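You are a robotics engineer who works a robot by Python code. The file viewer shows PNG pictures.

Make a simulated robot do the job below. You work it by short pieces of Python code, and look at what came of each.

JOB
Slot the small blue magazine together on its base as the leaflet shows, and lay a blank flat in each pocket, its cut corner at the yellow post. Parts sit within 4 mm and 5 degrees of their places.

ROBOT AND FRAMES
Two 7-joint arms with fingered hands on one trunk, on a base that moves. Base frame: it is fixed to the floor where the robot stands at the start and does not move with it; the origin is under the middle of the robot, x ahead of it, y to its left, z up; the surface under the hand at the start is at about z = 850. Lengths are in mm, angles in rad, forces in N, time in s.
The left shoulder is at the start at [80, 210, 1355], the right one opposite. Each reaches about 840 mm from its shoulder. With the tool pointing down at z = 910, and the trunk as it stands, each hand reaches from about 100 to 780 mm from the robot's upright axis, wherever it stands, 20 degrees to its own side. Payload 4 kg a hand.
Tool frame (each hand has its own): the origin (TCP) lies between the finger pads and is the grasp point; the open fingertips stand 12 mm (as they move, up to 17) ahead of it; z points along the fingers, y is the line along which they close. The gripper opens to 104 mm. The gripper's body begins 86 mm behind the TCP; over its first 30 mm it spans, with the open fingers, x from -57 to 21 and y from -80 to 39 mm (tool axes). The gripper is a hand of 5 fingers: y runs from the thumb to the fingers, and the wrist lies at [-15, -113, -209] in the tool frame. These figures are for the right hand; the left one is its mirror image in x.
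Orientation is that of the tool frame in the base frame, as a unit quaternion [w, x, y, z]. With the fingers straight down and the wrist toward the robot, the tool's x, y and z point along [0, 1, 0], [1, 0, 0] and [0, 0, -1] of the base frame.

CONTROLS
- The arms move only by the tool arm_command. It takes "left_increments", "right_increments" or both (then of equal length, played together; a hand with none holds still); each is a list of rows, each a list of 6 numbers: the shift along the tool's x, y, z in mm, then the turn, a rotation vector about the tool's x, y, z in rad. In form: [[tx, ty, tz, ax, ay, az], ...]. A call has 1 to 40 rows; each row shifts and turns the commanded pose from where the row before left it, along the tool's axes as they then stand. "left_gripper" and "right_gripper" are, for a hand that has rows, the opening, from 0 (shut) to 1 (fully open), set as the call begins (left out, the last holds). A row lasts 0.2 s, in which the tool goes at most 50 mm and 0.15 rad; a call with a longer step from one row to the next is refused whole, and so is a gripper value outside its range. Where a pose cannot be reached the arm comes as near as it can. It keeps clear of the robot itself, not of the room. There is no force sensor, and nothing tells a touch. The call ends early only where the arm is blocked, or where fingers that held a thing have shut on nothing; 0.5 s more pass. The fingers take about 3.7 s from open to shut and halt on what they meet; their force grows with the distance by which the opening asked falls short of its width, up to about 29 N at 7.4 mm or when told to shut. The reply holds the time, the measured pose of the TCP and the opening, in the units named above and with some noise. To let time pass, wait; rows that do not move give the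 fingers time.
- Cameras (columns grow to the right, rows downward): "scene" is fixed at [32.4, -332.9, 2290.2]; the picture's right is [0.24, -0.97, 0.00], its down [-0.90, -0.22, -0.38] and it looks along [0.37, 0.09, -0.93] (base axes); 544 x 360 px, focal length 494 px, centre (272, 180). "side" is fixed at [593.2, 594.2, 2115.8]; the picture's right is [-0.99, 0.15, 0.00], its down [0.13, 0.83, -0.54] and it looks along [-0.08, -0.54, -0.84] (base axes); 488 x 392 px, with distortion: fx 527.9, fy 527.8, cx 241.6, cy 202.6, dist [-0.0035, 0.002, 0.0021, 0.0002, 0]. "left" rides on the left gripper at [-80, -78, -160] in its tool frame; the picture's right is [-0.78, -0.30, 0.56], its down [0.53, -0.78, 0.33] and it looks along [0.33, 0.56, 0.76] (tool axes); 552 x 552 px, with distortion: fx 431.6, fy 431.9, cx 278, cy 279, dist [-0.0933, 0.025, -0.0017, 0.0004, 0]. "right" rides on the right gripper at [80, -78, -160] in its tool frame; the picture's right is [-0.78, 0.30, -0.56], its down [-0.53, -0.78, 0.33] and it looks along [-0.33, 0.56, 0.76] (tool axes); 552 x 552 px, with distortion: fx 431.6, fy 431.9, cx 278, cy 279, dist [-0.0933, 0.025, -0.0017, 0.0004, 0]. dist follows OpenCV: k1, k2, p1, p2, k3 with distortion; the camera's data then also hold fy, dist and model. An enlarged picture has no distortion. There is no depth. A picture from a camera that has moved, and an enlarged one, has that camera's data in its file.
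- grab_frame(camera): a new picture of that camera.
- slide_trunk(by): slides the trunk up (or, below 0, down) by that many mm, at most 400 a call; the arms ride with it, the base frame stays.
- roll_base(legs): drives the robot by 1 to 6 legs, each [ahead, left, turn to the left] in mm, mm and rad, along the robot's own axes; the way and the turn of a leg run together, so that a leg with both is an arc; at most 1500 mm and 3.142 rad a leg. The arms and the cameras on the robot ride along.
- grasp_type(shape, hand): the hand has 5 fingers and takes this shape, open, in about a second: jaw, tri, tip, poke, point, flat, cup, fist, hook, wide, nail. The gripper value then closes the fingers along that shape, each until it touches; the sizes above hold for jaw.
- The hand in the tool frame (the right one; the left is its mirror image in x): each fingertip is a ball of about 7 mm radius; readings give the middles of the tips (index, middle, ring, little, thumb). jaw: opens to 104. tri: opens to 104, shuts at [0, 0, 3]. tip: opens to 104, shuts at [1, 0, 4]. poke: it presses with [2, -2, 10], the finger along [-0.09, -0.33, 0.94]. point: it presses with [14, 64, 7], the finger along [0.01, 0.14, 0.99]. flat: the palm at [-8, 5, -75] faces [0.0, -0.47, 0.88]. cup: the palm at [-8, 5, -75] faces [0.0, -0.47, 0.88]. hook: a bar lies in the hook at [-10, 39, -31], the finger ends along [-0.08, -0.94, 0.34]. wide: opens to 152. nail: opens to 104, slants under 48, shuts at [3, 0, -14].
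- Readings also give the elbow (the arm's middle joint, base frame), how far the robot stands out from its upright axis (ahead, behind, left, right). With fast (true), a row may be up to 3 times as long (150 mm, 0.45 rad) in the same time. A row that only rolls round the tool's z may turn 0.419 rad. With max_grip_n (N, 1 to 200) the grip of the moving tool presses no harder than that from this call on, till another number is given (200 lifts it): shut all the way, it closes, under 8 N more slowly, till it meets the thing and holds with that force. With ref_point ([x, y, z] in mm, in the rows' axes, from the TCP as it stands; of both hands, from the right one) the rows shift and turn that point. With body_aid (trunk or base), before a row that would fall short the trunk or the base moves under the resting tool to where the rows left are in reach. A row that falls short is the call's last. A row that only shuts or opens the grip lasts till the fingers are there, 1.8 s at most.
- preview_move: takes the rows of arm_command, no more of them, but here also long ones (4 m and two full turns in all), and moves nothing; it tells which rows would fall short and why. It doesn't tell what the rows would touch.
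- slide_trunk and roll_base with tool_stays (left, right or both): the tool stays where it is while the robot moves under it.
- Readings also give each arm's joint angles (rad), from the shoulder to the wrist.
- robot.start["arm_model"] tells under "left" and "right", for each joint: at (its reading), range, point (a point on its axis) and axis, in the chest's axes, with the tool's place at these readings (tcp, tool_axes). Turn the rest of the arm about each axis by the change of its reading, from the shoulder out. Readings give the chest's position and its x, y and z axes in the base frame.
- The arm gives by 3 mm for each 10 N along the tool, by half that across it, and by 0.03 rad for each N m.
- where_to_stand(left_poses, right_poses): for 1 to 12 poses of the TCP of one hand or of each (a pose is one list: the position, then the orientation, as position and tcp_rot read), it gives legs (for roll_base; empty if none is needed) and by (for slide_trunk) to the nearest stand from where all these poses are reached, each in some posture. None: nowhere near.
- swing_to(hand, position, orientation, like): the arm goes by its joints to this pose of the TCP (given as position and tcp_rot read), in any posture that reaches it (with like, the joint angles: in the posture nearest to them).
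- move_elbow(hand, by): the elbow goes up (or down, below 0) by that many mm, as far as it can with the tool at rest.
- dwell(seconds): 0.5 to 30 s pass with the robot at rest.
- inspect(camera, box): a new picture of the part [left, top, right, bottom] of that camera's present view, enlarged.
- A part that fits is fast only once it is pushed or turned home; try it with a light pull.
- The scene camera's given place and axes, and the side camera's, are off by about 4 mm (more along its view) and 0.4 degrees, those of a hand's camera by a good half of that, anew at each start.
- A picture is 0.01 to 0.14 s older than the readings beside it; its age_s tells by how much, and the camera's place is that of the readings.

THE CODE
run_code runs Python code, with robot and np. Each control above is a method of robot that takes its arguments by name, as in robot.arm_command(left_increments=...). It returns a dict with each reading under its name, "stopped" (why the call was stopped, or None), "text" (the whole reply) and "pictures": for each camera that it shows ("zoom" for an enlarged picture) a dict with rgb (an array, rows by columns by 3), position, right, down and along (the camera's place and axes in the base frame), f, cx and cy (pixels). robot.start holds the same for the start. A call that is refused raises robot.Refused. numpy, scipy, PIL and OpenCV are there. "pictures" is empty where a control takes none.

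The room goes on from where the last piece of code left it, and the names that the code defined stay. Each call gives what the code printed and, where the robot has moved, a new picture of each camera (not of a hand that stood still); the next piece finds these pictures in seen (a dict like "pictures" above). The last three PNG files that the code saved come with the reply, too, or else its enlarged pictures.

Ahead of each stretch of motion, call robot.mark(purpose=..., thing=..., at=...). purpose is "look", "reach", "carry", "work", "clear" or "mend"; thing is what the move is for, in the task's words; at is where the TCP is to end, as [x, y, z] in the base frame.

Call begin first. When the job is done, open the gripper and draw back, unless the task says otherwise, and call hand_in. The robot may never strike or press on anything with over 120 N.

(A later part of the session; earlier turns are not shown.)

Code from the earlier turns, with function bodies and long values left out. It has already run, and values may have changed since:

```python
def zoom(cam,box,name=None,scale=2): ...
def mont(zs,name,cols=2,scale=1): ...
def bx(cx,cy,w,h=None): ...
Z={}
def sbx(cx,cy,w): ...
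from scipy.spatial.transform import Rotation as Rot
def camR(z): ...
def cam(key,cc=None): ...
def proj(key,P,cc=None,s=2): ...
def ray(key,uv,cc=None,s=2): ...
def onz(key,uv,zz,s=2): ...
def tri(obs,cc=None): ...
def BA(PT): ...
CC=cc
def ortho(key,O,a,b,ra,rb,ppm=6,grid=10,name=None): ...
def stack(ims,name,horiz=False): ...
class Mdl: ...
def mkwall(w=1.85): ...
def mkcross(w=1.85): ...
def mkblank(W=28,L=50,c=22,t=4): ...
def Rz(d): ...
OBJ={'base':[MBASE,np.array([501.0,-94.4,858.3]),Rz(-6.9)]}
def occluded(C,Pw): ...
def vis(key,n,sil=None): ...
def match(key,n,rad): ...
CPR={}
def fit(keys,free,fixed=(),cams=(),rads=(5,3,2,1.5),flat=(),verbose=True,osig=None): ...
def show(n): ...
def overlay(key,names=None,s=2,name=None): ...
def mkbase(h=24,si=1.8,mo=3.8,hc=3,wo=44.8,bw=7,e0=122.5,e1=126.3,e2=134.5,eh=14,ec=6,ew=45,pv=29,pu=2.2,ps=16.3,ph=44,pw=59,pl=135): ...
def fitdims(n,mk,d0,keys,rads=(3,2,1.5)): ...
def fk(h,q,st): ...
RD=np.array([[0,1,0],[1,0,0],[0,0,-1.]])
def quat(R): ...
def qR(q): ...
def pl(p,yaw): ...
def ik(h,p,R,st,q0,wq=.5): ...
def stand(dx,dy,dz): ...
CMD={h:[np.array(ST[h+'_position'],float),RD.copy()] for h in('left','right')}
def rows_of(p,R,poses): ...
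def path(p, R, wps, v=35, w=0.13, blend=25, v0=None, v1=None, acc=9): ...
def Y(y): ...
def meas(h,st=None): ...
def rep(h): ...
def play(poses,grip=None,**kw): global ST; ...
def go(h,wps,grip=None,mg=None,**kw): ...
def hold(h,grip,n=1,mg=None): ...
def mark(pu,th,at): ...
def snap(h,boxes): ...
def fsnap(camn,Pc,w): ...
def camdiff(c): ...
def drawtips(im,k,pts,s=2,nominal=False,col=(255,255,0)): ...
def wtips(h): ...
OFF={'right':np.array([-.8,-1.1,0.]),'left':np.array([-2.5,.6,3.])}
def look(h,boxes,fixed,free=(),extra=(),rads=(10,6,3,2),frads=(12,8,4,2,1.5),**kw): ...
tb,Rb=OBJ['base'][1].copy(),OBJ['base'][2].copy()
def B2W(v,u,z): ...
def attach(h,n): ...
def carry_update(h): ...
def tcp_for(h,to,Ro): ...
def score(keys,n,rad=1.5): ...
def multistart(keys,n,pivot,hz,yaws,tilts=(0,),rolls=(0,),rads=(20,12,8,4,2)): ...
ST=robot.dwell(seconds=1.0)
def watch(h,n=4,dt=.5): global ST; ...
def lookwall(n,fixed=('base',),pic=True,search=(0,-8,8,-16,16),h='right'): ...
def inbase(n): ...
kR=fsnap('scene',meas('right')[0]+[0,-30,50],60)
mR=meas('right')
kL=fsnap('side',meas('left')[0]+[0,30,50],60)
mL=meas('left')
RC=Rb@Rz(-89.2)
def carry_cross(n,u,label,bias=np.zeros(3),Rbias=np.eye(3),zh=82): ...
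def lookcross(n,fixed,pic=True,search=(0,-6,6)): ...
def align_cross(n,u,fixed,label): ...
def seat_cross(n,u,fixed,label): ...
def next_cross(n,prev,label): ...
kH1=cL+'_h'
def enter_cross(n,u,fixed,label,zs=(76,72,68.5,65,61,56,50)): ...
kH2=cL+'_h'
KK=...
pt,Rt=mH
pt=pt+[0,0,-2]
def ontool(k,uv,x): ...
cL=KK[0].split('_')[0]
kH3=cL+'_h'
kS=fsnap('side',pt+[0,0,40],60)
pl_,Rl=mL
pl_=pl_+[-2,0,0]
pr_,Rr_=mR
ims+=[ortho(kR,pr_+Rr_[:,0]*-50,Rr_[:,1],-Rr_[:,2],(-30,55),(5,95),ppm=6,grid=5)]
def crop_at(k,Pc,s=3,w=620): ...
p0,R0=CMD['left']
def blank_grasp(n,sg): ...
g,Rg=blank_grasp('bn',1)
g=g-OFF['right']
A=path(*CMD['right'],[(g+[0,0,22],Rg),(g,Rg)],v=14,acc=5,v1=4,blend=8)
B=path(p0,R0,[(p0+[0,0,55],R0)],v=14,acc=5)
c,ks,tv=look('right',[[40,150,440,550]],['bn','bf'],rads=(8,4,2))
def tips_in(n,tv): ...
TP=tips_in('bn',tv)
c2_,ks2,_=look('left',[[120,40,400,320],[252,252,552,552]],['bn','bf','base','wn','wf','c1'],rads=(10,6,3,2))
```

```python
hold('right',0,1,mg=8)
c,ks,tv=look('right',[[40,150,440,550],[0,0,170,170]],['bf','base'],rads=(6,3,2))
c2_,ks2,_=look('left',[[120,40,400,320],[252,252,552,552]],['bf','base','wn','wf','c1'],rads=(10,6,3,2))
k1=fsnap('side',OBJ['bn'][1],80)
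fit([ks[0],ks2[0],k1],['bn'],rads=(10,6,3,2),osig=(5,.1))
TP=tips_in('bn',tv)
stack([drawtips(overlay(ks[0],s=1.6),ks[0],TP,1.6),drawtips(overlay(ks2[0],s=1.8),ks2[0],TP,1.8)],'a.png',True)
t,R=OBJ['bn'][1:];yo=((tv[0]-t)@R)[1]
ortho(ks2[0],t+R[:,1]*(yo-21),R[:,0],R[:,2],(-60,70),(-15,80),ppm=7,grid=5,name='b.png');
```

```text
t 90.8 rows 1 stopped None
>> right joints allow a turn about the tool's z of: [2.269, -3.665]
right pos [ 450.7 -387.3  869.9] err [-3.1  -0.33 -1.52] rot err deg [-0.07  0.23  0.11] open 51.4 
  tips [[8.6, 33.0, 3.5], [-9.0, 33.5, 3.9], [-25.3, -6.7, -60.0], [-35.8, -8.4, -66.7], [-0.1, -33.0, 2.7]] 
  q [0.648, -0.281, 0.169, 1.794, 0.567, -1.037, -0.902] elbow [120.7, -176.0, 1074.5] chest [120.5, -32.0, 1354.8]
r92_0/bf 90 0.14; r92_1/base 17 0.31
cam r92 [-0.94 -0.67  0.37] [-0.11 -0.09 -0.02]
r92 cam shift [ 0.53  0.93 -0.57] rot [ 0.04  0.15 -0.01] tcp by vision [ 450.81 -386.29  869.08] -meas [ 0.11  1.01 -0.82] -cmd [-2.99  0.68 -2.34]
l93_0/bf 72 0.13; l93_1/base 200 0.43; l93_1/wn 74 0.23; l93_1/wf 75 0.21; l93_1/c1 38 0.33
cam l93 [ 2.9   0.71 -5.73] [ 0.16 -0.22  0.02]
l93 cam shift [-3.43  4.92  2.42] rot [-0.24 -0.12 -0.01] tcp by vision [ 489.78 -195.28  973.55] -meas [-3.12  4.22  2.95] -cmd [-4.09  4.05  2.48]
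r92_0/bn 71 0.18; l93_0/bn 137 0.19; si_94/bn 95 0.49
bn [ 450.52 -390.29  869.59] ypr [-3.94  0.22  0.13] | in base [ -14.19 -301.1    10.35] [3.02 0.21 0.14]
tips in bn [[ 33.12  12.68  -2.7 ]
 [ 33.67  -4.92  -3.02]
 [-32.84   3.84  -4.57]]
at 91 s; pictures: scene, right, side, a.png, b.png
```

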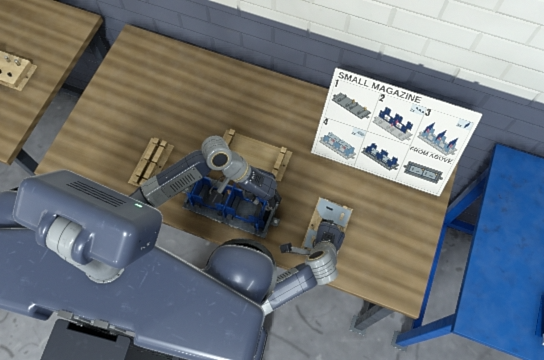

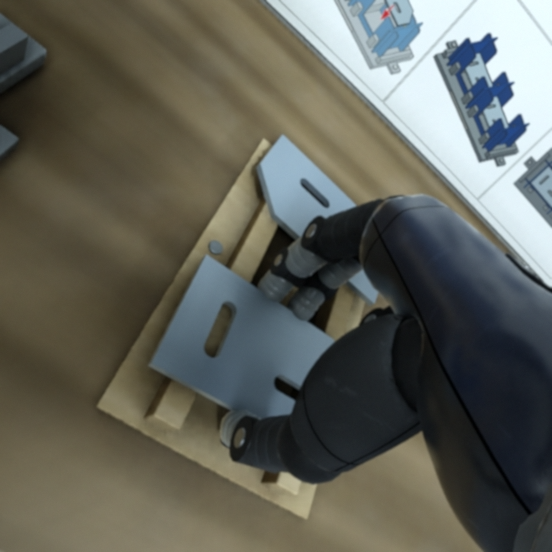

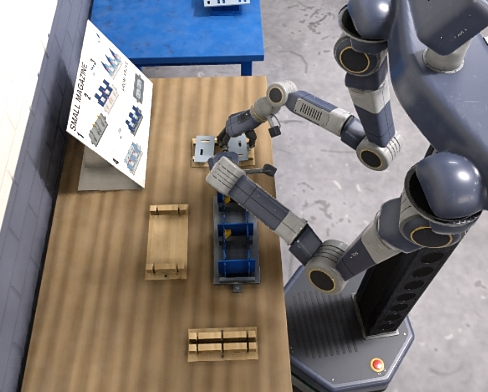

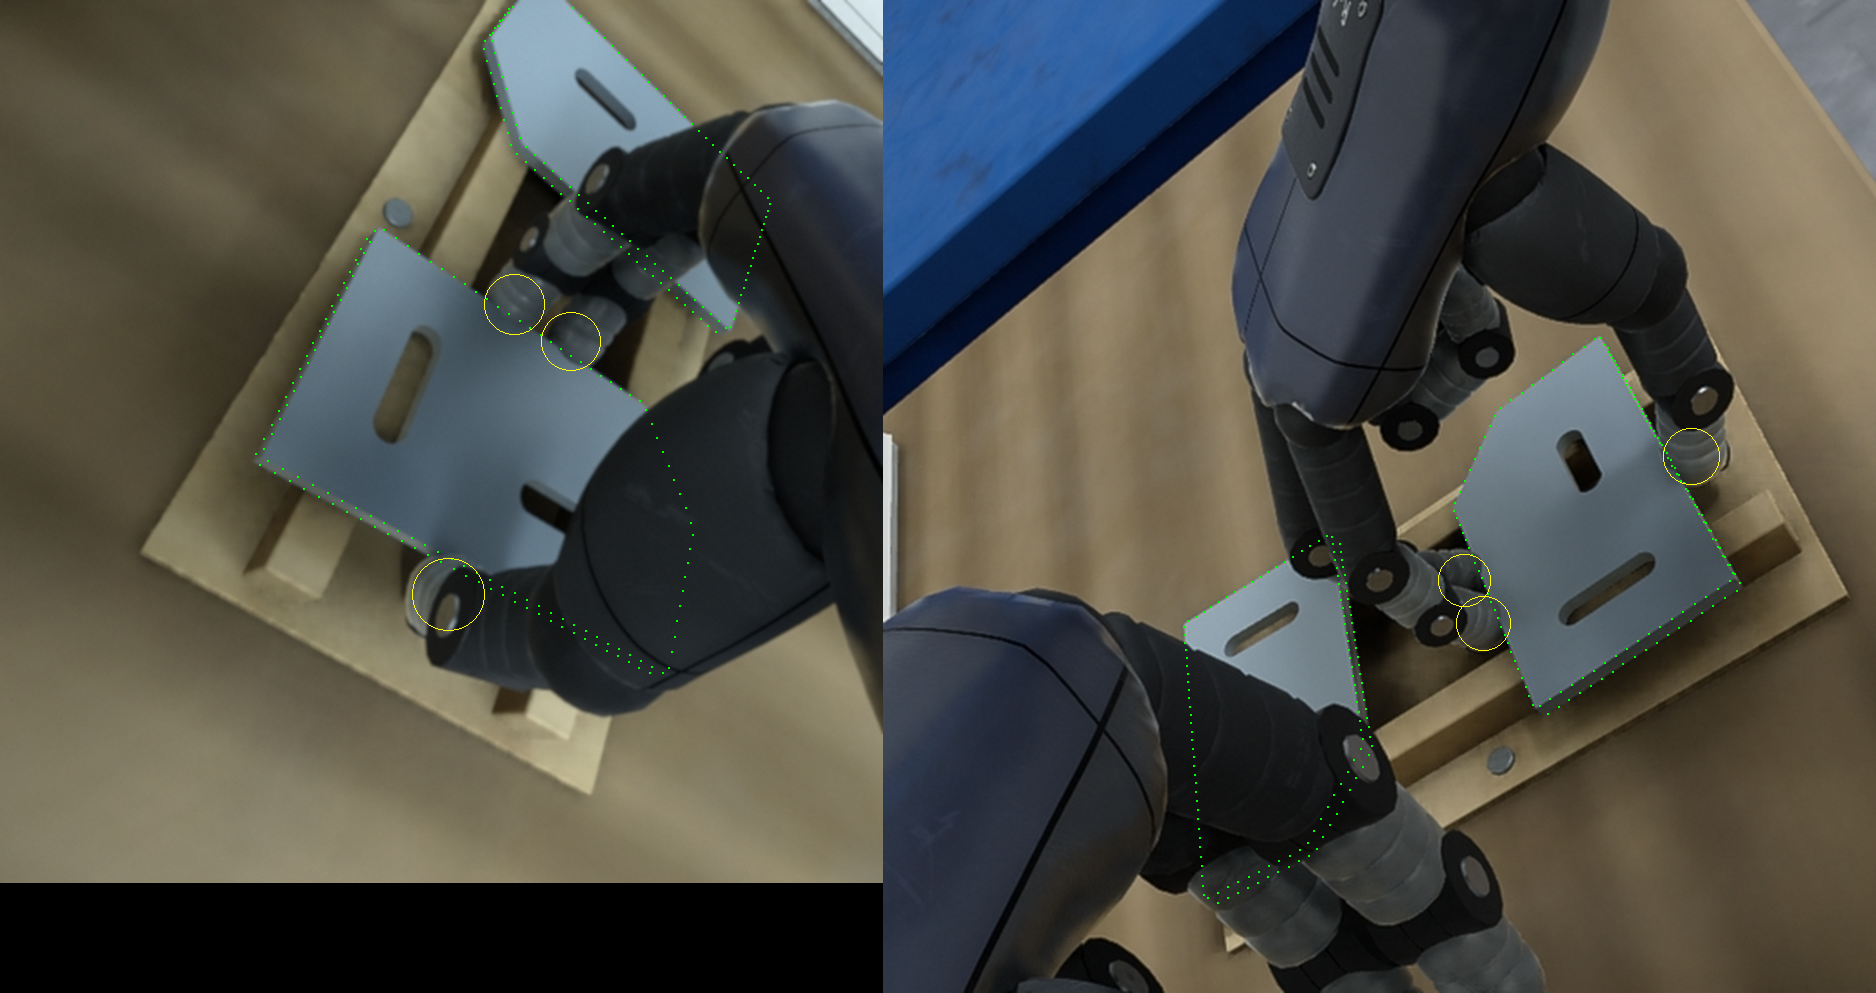

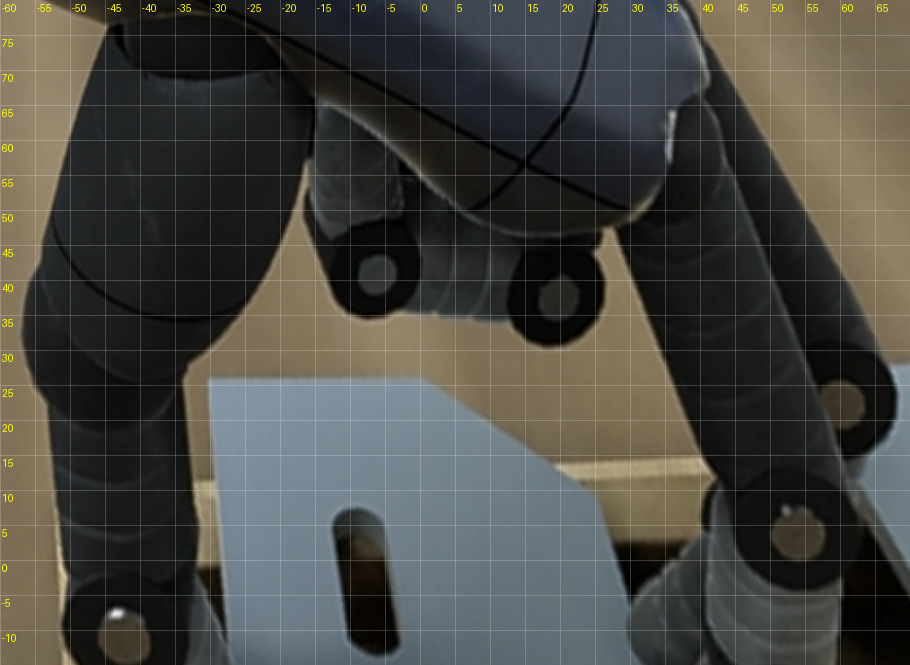

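```python
attach('right','bn')
p0,R0=CMD['right']
ph,Rh=tcp_for('right',B2W(-.2,53,82),Rb)
A=path(p0,R0,[(p0+[0,0,20],R0)],v=10,v0=4,v1=10,acc=3)
top=ph[2]+14
A+=path(*A[-1],[(np.r_[p0[:2],top],R0),(np.r_[ph[:2],top],Rh),(ph,Rh)],v=32,v0=15,v1=6,acc=6,blend=26)
pl0,Rl0=CMD['left']
B=path(pl0,Rl0,[(np.array([560,220,975.]),Y(-85))],v=36,acc=9)
pv=robot.preview_move(left_increments=rows_of(*CMD['left'],B))['text'];print(pv,len(A),len(B))
assert 'every row' in pv
mark('carry','near blank',ph)
play({'right':A,'left':B});carry_update('right')
FX=['base','wn','wf','c1','c2','c3']
def lbox(Pc,w):
    p,R=meas('left');z=seen['left'] if False else robot.grab_frame(camera='left')['pictures']['left']
    q=(Pc-z['position'])@camR(z);u,v=z['f']*q[0]/q[2]+z['cx'],z['f']*q[1]/q[2]+z['cy']
    u=float(np.clip(u,w/2,552-w/2));v=float(np.clip(v,w/2,552-w/2));return [u-w/2,v-w/2,u+w/2,v+w/2]
CC['l']=CC[c2_].copy()
def lookblank(n,fixed,useleft=True,frads=(12,8,4,2,1.5)):
    k1=fsnap('side',OBJ[n][1],80);k2=fsnap('scene',OBJ[n][1],85)
    c,ks,tv=look('right',[[0,130,420,550]],fixed)
    K=ks+[k1]
    if useleft:
        c2,ks2,_=look('left',[lbox(B2W(0,20,50),200)],fixed,rads=(14,8,4,2));K+=ks2
    fit(ks,[n],rads=frads,osig=(3,.03),verbose=False)
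    fit(K,[n],rads=(6,3,2,1.5),osig=(5,.1));tips_in(n,tv)
    stack([overlay(ks[0],s=1.42),overlay(k1,s=2)],'a.png',True)
    stack(([overlay(ks2[0],s=1.42)] if useleft else [])+[overlay(k2,s=2)],'b.png',True)
    return K+[k2]
KK=lookblank('bn',FX)
```

```text
in hand [-3.55 -3.12  1.69]
every row is in reach
left fingertips at the last pose, as now bent (base frame): [[551.0, 202.0, 972.0], [569.0, 203.0, 972.0], [583.0, 229.0, 1032.0], [594.0, 231.0, 1038.0], [557.0, 239.0, 973.0]] 20 15
t 96.2 rows 20 stopped None
>> left joints allow a turn about the tool's z of: [2.094, -3.84]
>> right joints allow a turn about the tool's z of: [1.92, 0.0]
right pos [509.2 -38.9 942.4] err [-1.57 -1.57 -0.6 ] rot err deg [0.14 0.1  0.2 ] open 51.1 
  tips [[8.6, 33.0, 3.5], [-8.8, 32.9, 3.7], [-24.8, -4.6, -63.9], [-36.8, -4.6, -70.3], [-0.1, -33.0, 2.7]] 
  q [0.916, -0.161, -1.62, 1.796, -0.651, -1.3, 0.796] elbow [154.3, -212.5, 1056.7] chest [120.6, -29.1, 1354.3]
left pos [556.8 222.  975.6] err [-3.2  2.   0.6] rot err deg [-0.11 -0.   -0.07] open 22.8 
  tips [[-9.2, 17.8, 4.1], [8.8, 17.4, 3.9], [24.4, -7.4, -56.2], [36.7, -8.0, -62.3], [-0.1, -19.0, 3.9]] 
  q [0.456, 0.457, -0.073, 1.422, 0.717, -1.991, -1.616] elbow [297.1, 232.2, 1077.2] chest [120.6, -29.1, 1354.3]
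r97_0/base 229 0.40; r97_0/wn 69 0.36; r97_0/c2 19 0.24; r97_0/c3 15 0.24
cam r97 [-5.38  0.79  5.35] [-0.19  0.82 -0.48]
r97 cam shift [ 1.32  1.83 -7.28] rot [-0.97 -0.02 -0.06] tcp by vision [510.48 -39.76 936.71] -meas [ 1.28 -0.86 -5.69] -cmd [-0.28 -2.44 -6.28]
l98_0/base 175 0.27; l98_0/wn 7 0.55; l98_0/wf 19 0.28; l98_0/c1 9 0.91; l98_0/c2 19 0.70; l98_0/c3 65 0.32
cam l98 [ 1.97  2.08 -4.66] [ 0.22 -0.32  0.13]
l98 cam shift [-2.37  4.61  1.76] rot [-0.28 -0.27 -0.12] tcp by vision [555.06 225.66 978.12] -meas [-1.74  3.66  2.52] -cmd [-4.94  5.66  3.12]
r97_0/bn 70 0.20; si_95/bn 81 0.26; l98_0/bn 65 0.29
bn [508.76 -40.94 937.32] ypr [-6.69 -0.8  -1.45] | in base [ 1.29 52.72 78.15] [ 0.27 -0.81 -1.44]
tips in bn [[ 34.68   9.95  -2.91]
 [ 34.56  -7.45  -3.26]
 [-31.33   1.37  -4.4 ]]
at 96 s; pictures: scene, right, left, side, a.png, b.png
```

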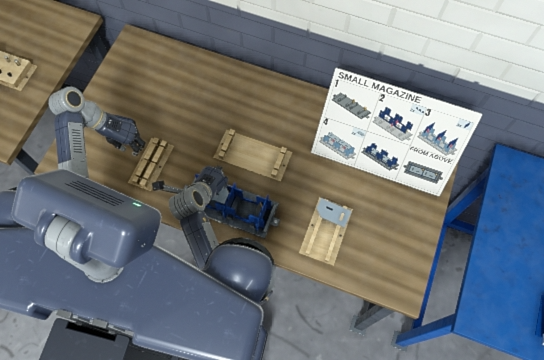

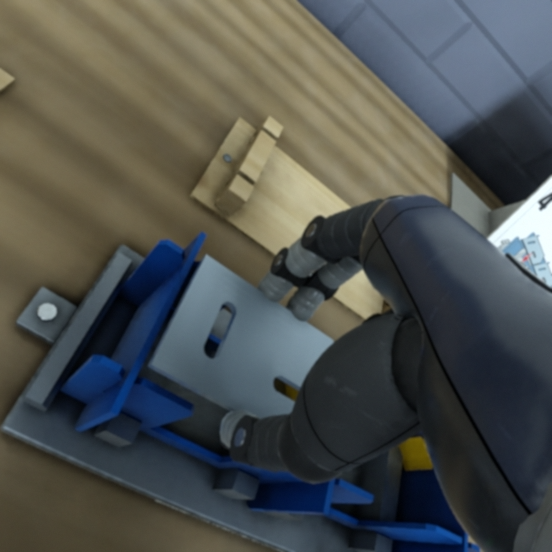

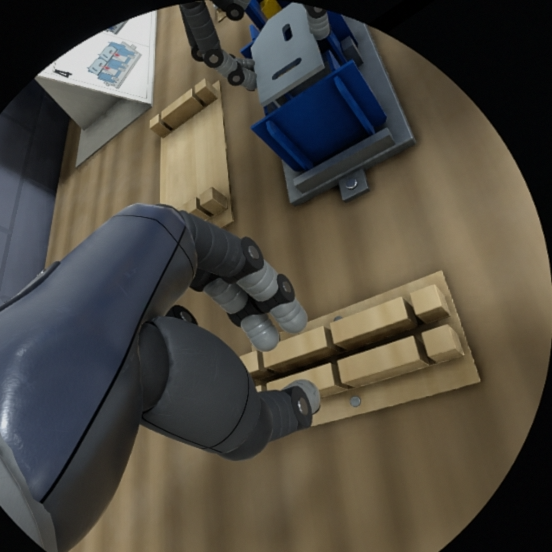

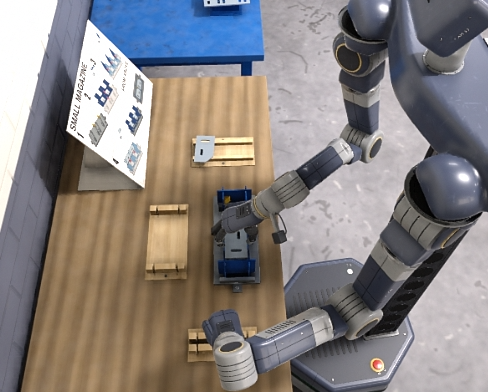

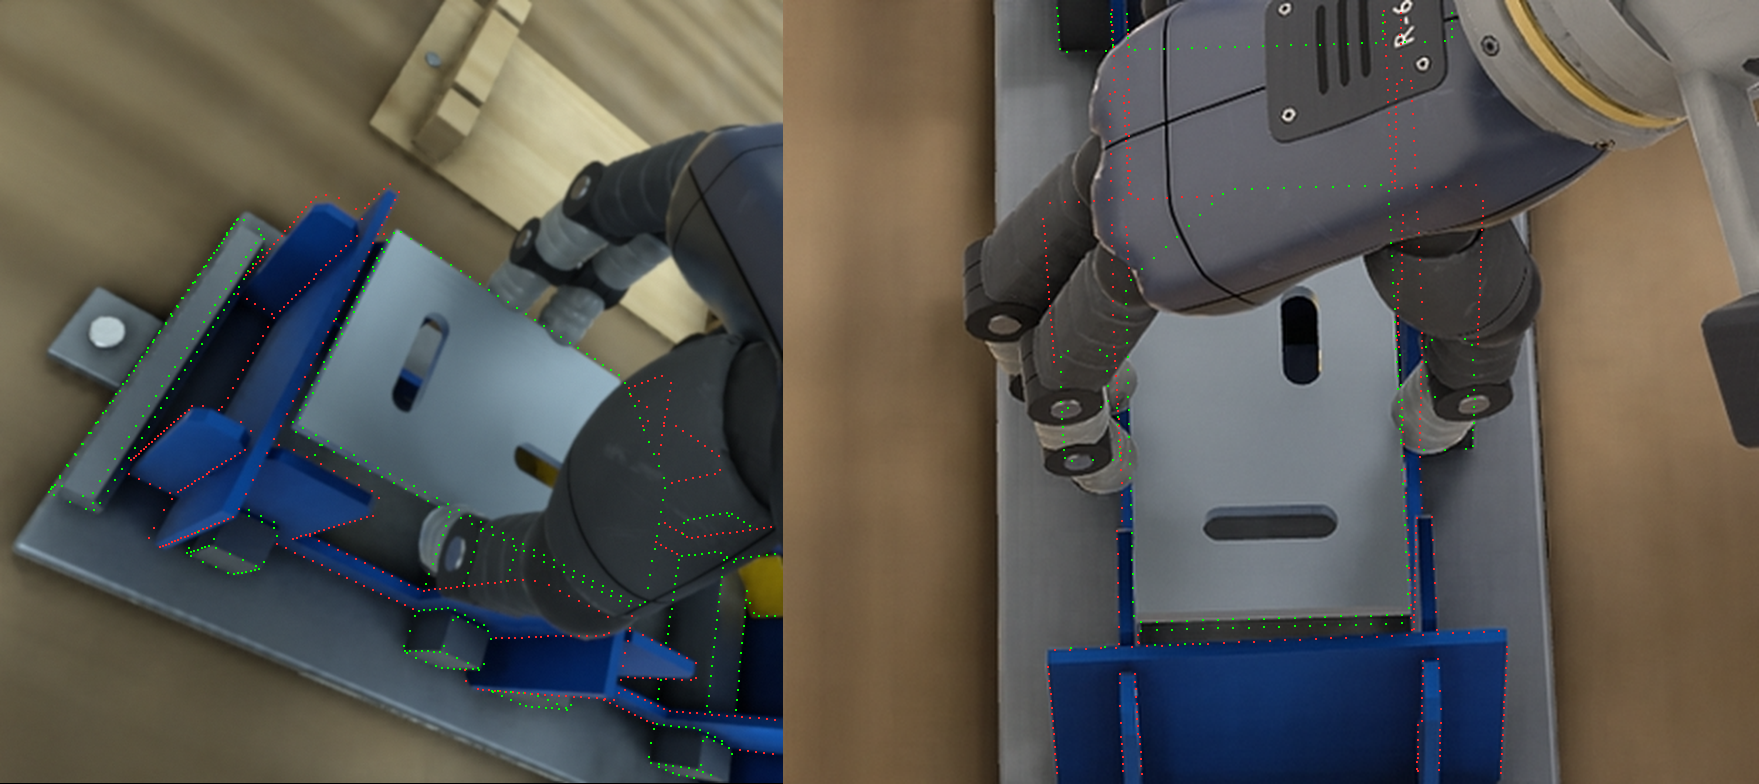

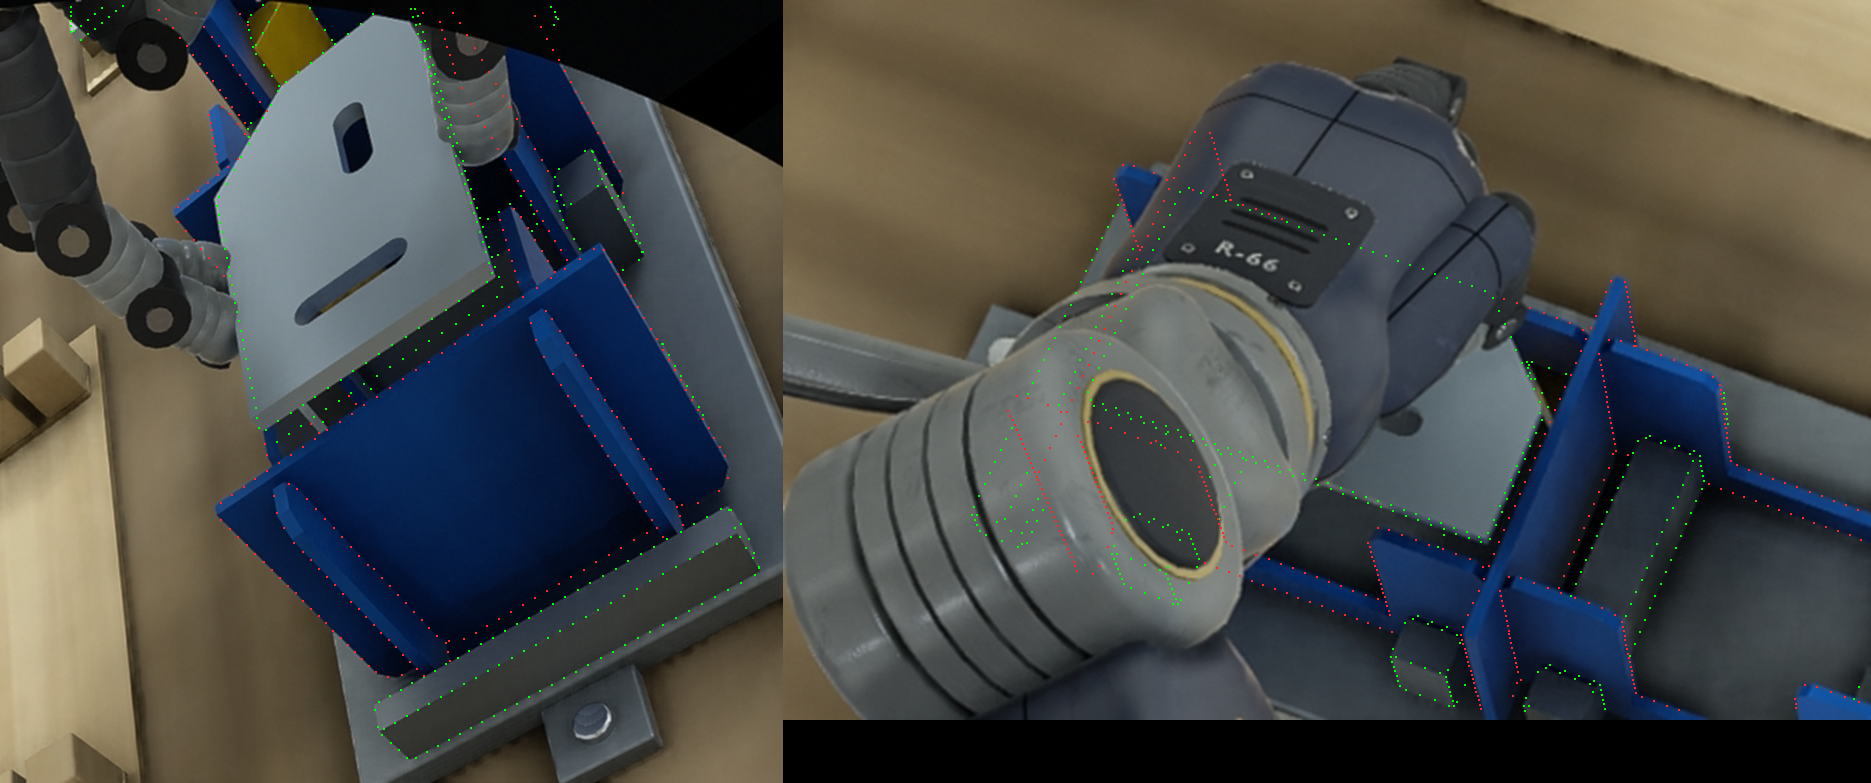

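```python
def qscore(keys,names):
    s=0
    for k in keys:
        for n in names:
            m=match(k,n,1.5)
            if m is None: continue
            e=((proj(k,m[0]@OBJ[n][2].T+OBJ[n][1],s=1)-m[1])*m[2]).sum(1);s+=np.exp(-.5*(e/.6)**2).sum()
    return s
CC['r']=np.array([-.8,.8,1.1,*np.radians([.1,-.18,-.05])])
rng=np.random.default_rng(0)
def refit_cam(c,ks,fixed,n=8,mu=None):
    mu=CC[c[0]].copy() if mu is None else mu;CPR[c]=(mu.copy(),[2,2,2,.005,.005,.005]);out=[]
    for i in range(n):
        CC[c]=mu+(rng.normal(size=6)*[1.5,1.5,1,0,0,0] if i else 0)
        try: fit(ks,[],fixed,[c],rads=(5,3,2),verbose=False)
        except Exception: continue
        out.append((qscore(ks,fixed),CC[c].copy()))
    out.sort(key=lambda x:-x[0]);CC[c]=out[0][1];print('cam scores',[round(o[0]) for o in out]);return camdiff(c)
def refit_obj(K,nm,n=8,sd=1.2):
    t0,R0=OBJ[nm][1].copy(),OBJ[nm][2].copy();out=[]
    for i in range(n):
        OBJ[nm][1]=t0+(rng.normal(size=3)*sd if i else 0);OBJ[nm][2]=R0.copy()
        try: fit(K,[nm],rads=(5,3,2,1.5),osig=(3,.03),verbose=False)
        except Exception: continue
        out.append((qscore(K,[nm]),OBJ[nm][1].copy(),OBJ[nm][2].copy()))
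    out.sort(key=lambda x:-x[0]);OBJ[nm][1:]=out[0][1:];print('obj scores',[round(o[0]) for o in out]);show(nm)
carry_update('right');OBJ['bn'][1]=OBJ['bn'][1]+[1.5,-1.2,.5]
tv=refit_cam('r97',['r97_0'],FX)
refit_obj(KK,'bn');tips_in('bn',tv)
stack([overlay(KK[0],s=1.7),overlay(KK[2],s=1.7)],'a.png',True)
pL,RL=meas('left');cL_=pL+RL@[-80,-78,-160];J=fk('left',ST['left_joint angles'],ST)[2]
a,b=J[4],J[5];d=(b-a)/np.linalg.norm(b-a);print('cam',cL_,'j5',a,'j6',b,'dist to forearm axis',np.linalg.norm(np.cross(cL_-a,d)),'along',(cL_-a)@d)
k1=fsnap('scene',cL_,110);k2=fsnap('side',cL_,110)
stack([overlay(k1,['c1'],s=1.7),overlay(k2,['c1'],s=1.7)],'b.png',True)
```

```text
cam scores [324, 324, 324, 324, 324, 324, 227, 98]
r97 cam shift [ 0.43 -0.24 -1.85] rot [-0.01 -0.02  0.14] tcp by vision [509.91 -38.99 940.6 ] -meas [ 0.71 -0.09 -1.8 ] -cmd [-0.86 -1.67 -2.39]
obj scores [253, 253, 252, 252, 169, 166, 133, 119]
bn [508.6  -41.02 939.33] ypr [-6.49 -1.1   0.9 ] | in base [ 1.14 52.62 80.16] [ 0.47 -1.11  0.91]
tips in bn [[ 34.19  10.68  -1.54]
 [ 34.06  -6.72  -1.47]
 [-31.83   2.08  -2.35]]
cam [ 470.38  293.16 1135.45] j5 [ 378.49  264.38 1124.4 ] j6 [ 558.88  336.86 1186.07] dist to forearm axis 19.980961749998226 along 94.84426921289791
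at 96 s; pictures: a.png, b.png
```

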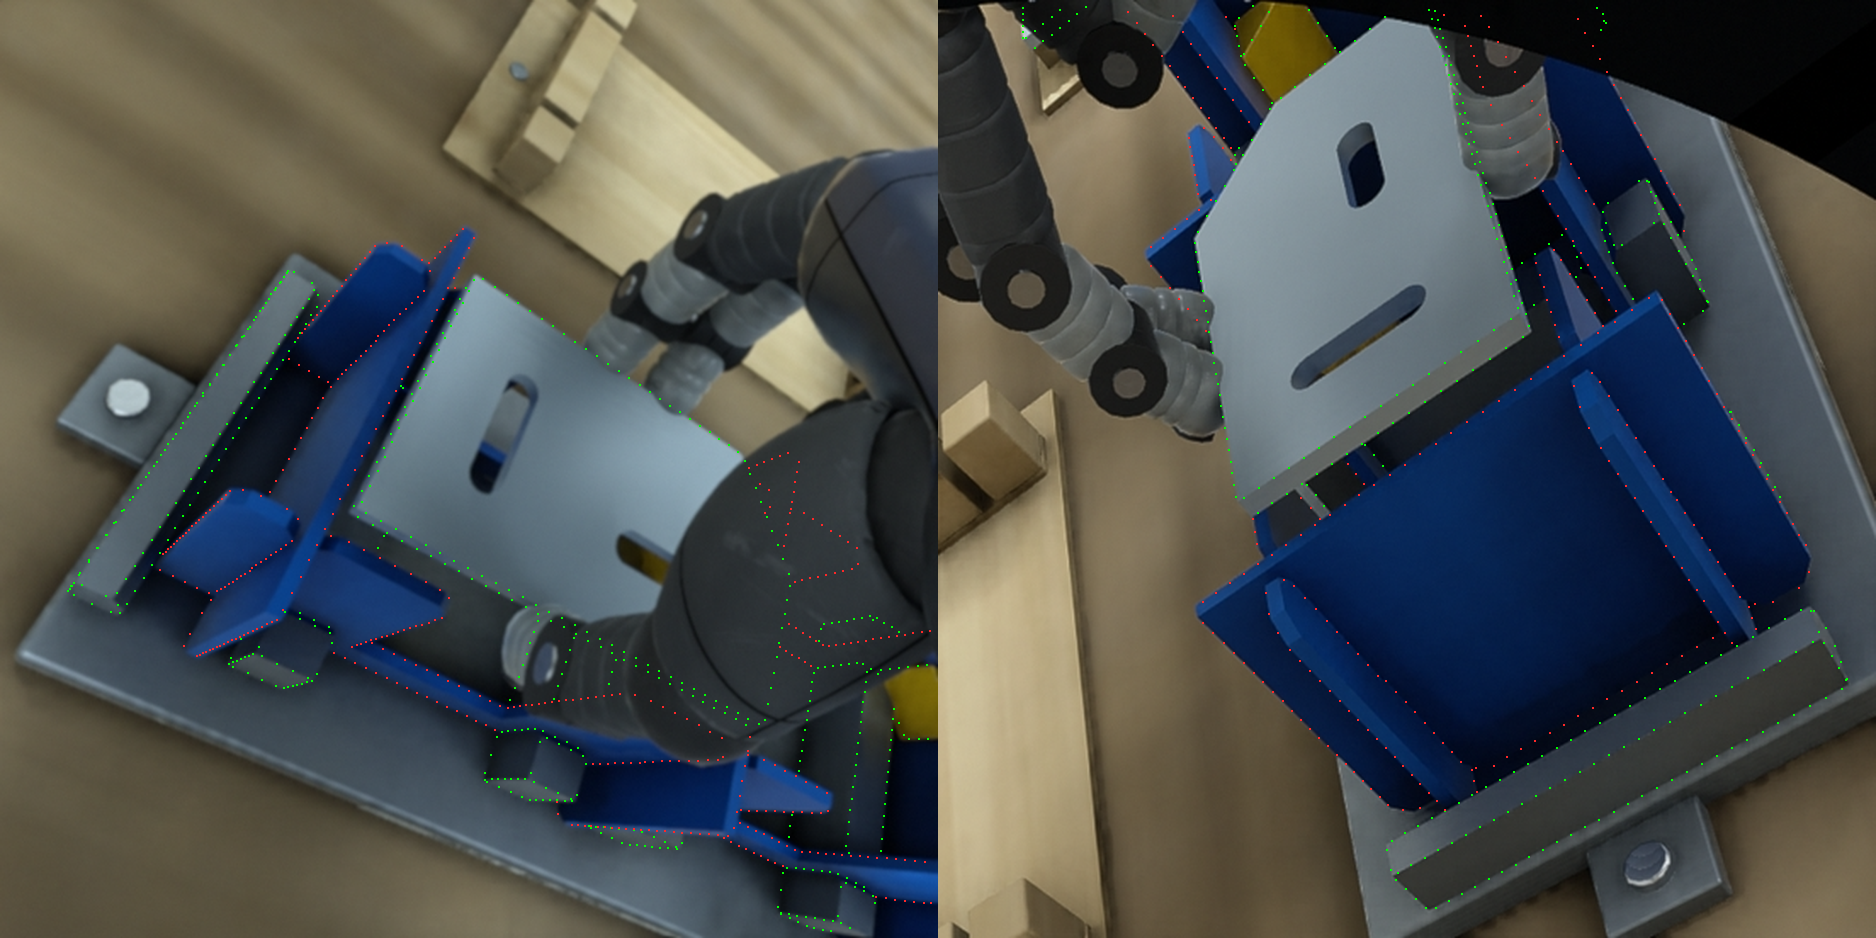

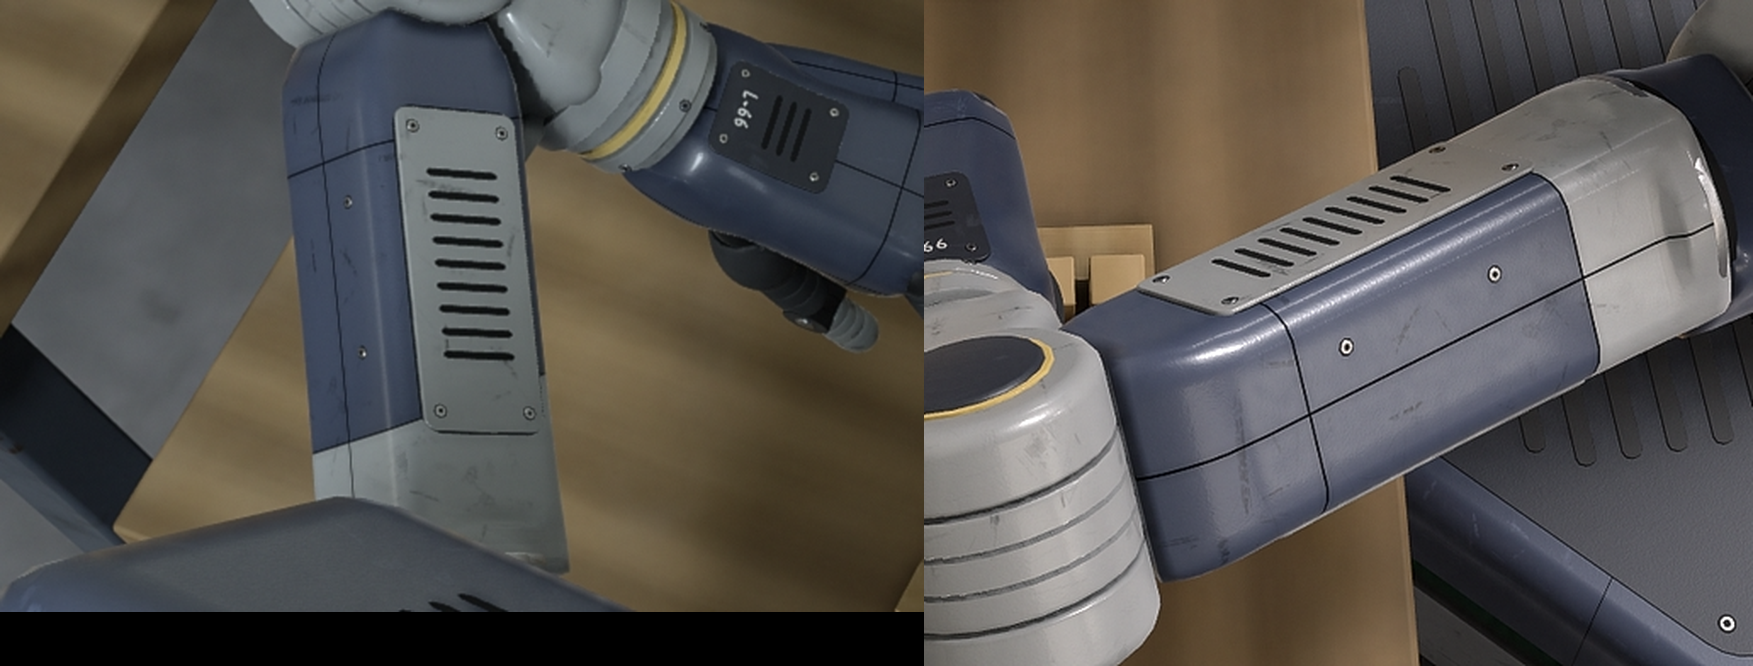

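```python
def camclear(h,q,st=None):
    p,R,J=fk(h,q,st or ST);c=p+R@np.array([(80 if h=='right' else -80),-78,-160])-14*R@np.array([(-.33 if h=='right' else .33),.56,.76])
    d=(J[5]-J[4])/np.linalg.norm(J[5]-J[4]);s=np.clip((c-J[4])@d,-100,205);return np.linalg.norm(c-J[4]-s*d)
def stnow(): return {'chest axes':ST['chest axes'],'chest position':np.array(ST['chest position'])+[4,0,0]}
q=np.array(ST['left_joint angles'])
for y in(-85,-70,-55,-40,-25,-10):
    q,e=ik('left',CMD['left'][0],Y(y),stnow(),q);print(y,q,round(camclear('left',q)))
attach('right','bn')
ph,Rh=tcp_for('right',B2W(-.2,53,75.8),Rb@Rot.from_euler('Y',-1.1,degrees=True).as_matrix())
B=path(*CMD['left'],[(np.array([560,255,985.]),Y(-20))],v=30,w=.145,acc=12)
A=path(*CMD['right'],[(ph,Rh)],v=2,w=.01,acc=2)
A=[tuple(CMD['right'])]*(len(B)-len(A))+A
mark('carry','near blank',ph)
play({'right':A,'left':B});carry_update('right')
def lookblank(n,fixed,extra=()):
    k1=fsnap('side',OBJ[n][1],80);k2=fsnap('scene',OBJ[n][1],85)
    c,ks=snap('right',[[0,130,420,550]]);tv=refit_cam(c,ks,fixed,6)
    K=ks+[k1,k2]
    refit_obj(K,n,7);tips_in(n,tv)
    stack([overlay(ks[0],s=1.42),overlay(k1,s=2)],'a.png',True);overlay(k2,s=1.6,name='b.png')
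    return K
KK=lookblank('bn',FX)
```

```text
-85 [ 0.45  0.46 -0.08  1.41  0.71 -1.98 -1.61] 7
-70 [ 0.44  0.37 -0.03  1.53  0.69 -1.87 -1.42] 21
-55 [ 0.43  0.28  0.    1.65  0.64 -1.75 -1.21] 45
-40 [ 0.4   0.19  0.01  1.76  0.57 -1.62 -0.99] 69
-25 [ 0.36  0.1  -0.    1.85  0.45 -1.48 -0.73] 91
-10 [ 0.32  0.03 -0.04  1.92  0.28 -1.37 -0.43] 106
in hand [-3.92 -1.87  3.59]
t 98.4 rows 10 stopped None
>> left joints allow a turn about the tool's z of: [3.142, -2.618]
>> right joints allow a turn about the tool's z of: [1.92, 0.0]
right pos [507.9 -37.  936.9] err [-1.62 -0.25 -1.67] rot err deg [-0.01 -0.2   0.1 ] open 51.1 
  tips [[8.6, 33.0, 3.5], [-8.8, 32.9, 3.7], [-24.8, -4.6, -63.9], [-36.8, -4.6, -70.3], [-0.1, -33.0, 2.7]] 
  q [0.934, -0.178, -1.639, 1.775, -0.688, -1.299, 0.806] elbow [152.0, -210.1, 1060.1] chest [120.1, -29.2, 1354.3]
left pos [557.3 254.8 987. ] err [-2.7 -0.2  2. ] rot err deg [0.12 0.23 0.05] open 22.8 
  tips [[-9.2, 17.8, 4.1], [8.8, 17.4, 3.9], [24.4, -7.4, -56.2], [36.7, -8.0, -62.3], [-0.1, -19.0, 3.9]] 
  q [0.401, 0.136, 0.059, 1.859, 0.442, -1.524, -0.728] elbow [217.8, 184.8, 1056.3] chest [120.1, -29.2, 1354.3]
cam scores [314, 314, 314, 314, 314, 212]
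r103 cam shift [ 0.75  0.75 -2.27] rot [0.07 0.04 0.23] tcp by vision [508.9  -35.77 934.46] -meas [ 1.    1.23 -2.44] -cmd [-0.62  0.98 -4.11]
obj scores [175, 175, 175, 175, 175, 175, 120]
bn [507.14 -40.19 935.43] ypr [-6.77 -1.43  0.6 ] | in base [-0.42 53.27 76.26] [ 0.19 -1.44  0.61]
tips in bn [[ 34.32  12.93  -3.96]
 [ 34.14  -4.46  -3.68]
 [-31.72   4.57  -4.56]]
at 98 s; pictures: scene, right, left, side, a.png, b.png
```

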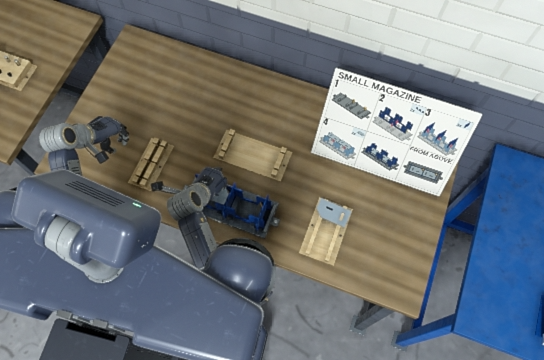

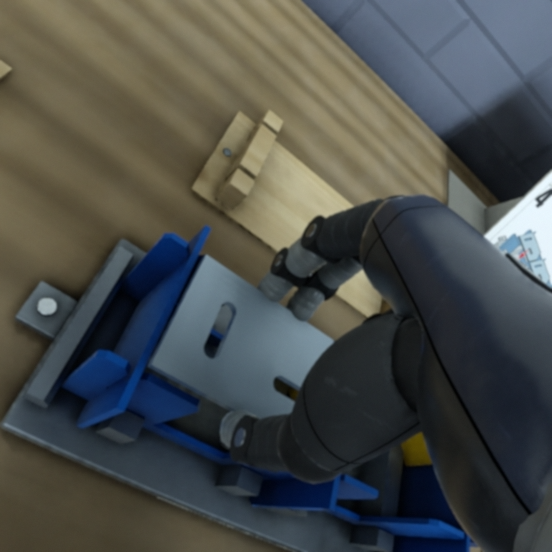

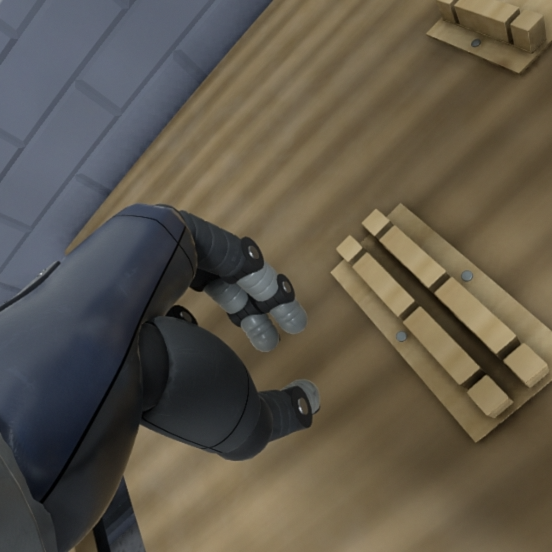

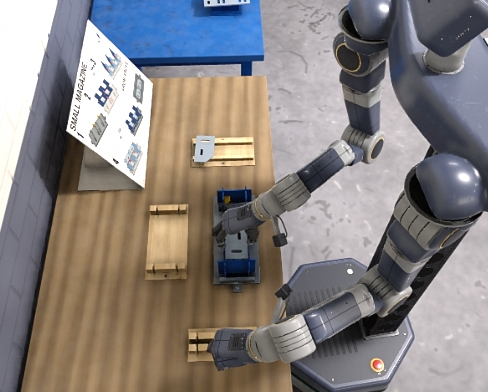

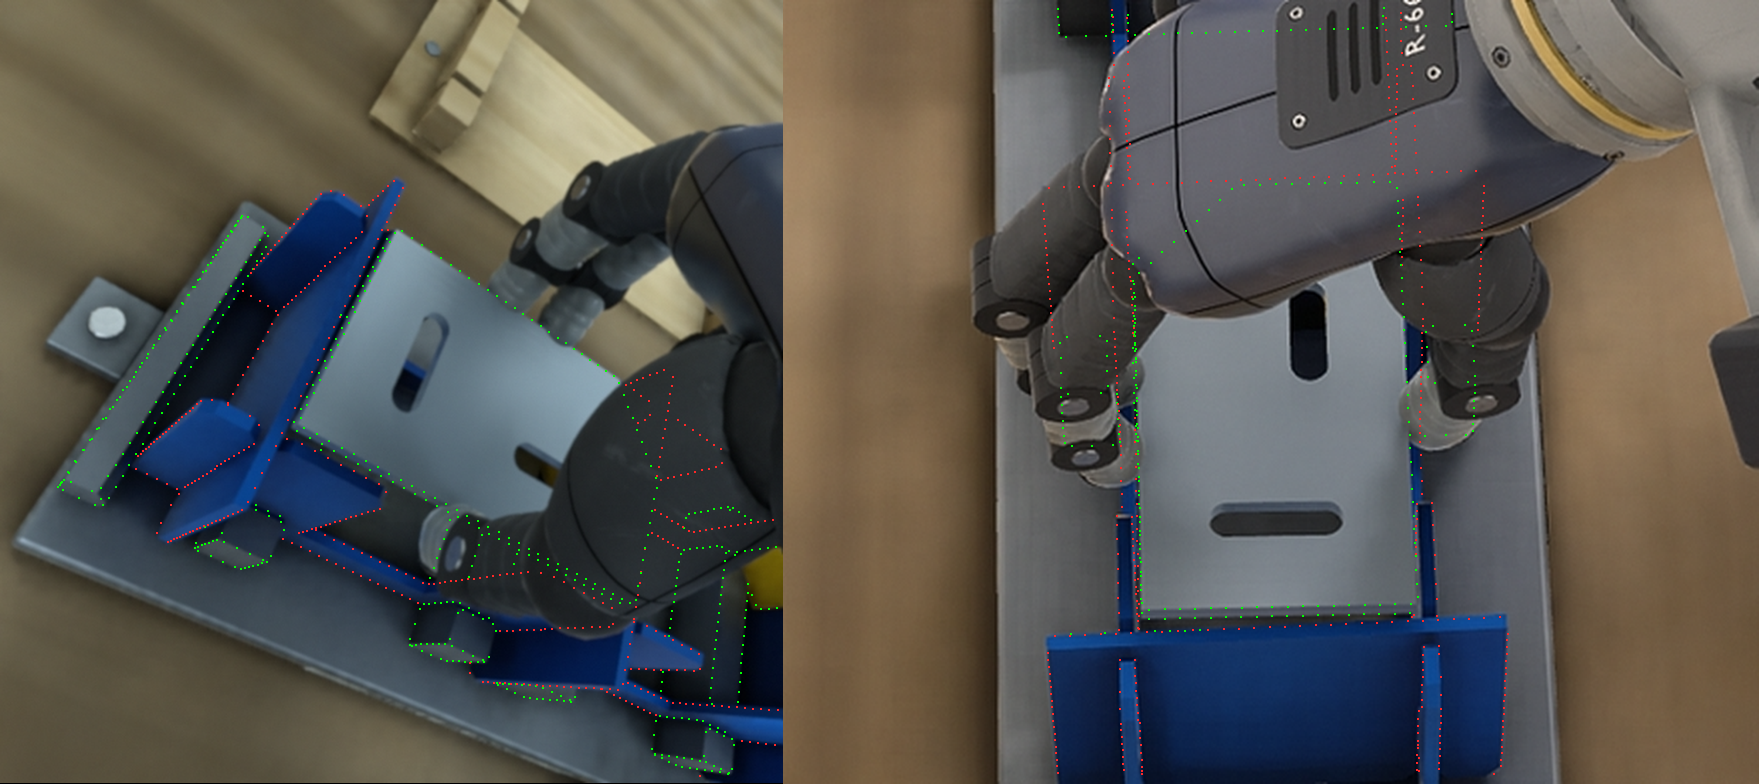

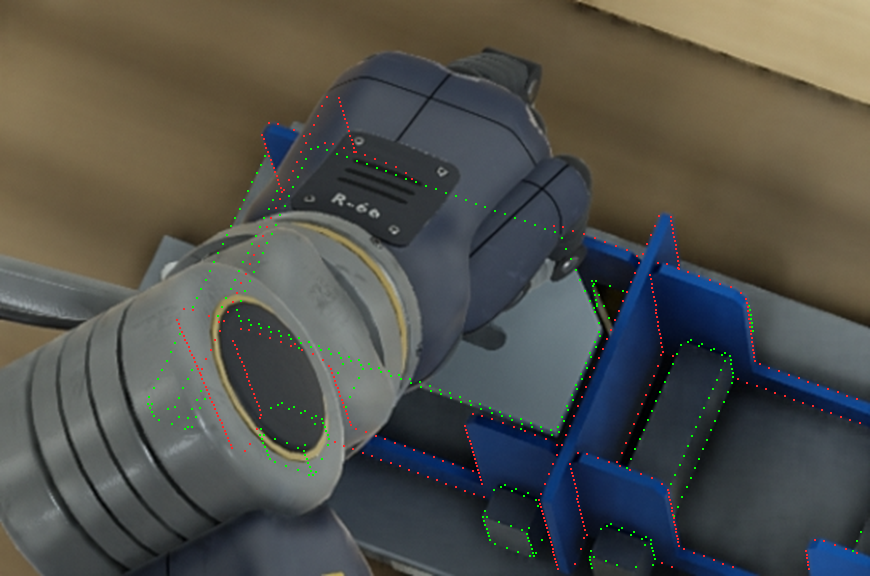

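```python
attach('right','bn');p0,R0=CMD['right']
mark('carry','near blank',p0-[0,0,48])
play({'right':[(p0+Rb@[.4,-.1,-d],R0) for d in(3,6,10)]});carry_update('right')
KK=lookblank('bn',FX)
```

```text
in hand [-3.66 -2.07  3.11]
t 99.4 rows 3 stopped None
>> right joints allow a turn about the tool's z of: [1.92, 0.0]
right pos [507.2 -36.6 928.5] err [-2.71  0.3  -0.07] rot err deg [ 0.15 -0.2   0.19] open 51.1 
  tips [[8.6, 33.0, 3.5], [-8.8, 32.9, 3.7], [-24.8, -4.6, -63.9], [-36.8, -4.6, -70.3], [-0.1, -33.0, 2.7]] 
  q [0.888, -0.155, -1.606, 1.751, -0.677, -1.283, 0.84] elbow [154.9, -215.0, 1055.8] chest [120.2, -29.2, 1354.3]
cam scores [319, 319, 319, 319, 217, 193]
r106 cam shift [-0.14  0.27 -1.83] rot [-0.03 -0.1   0.06] tcp by vision [507.44 -36.33 926.85] -meas [ 0.24  0.27 -1.65] -cmd [-2.46  0.57 -1.72]
obj scores [123, 116, 115, 115, 115, 115, 115]
bn [507.2  -40.57 926.59] ypr [-7.16 -1.56 -0.71] | in base [-0.3  52.9  67.42] [-0.2  -1.56 -0.7 ]
tips in bn [[ 32.79  12.83  -2.38]
 [ 32.7   -4.57  -2.52]
 [-33.21   4.12  -3.22]]
at 99 s; pictures: scene, right, side, a.png, b.png
```

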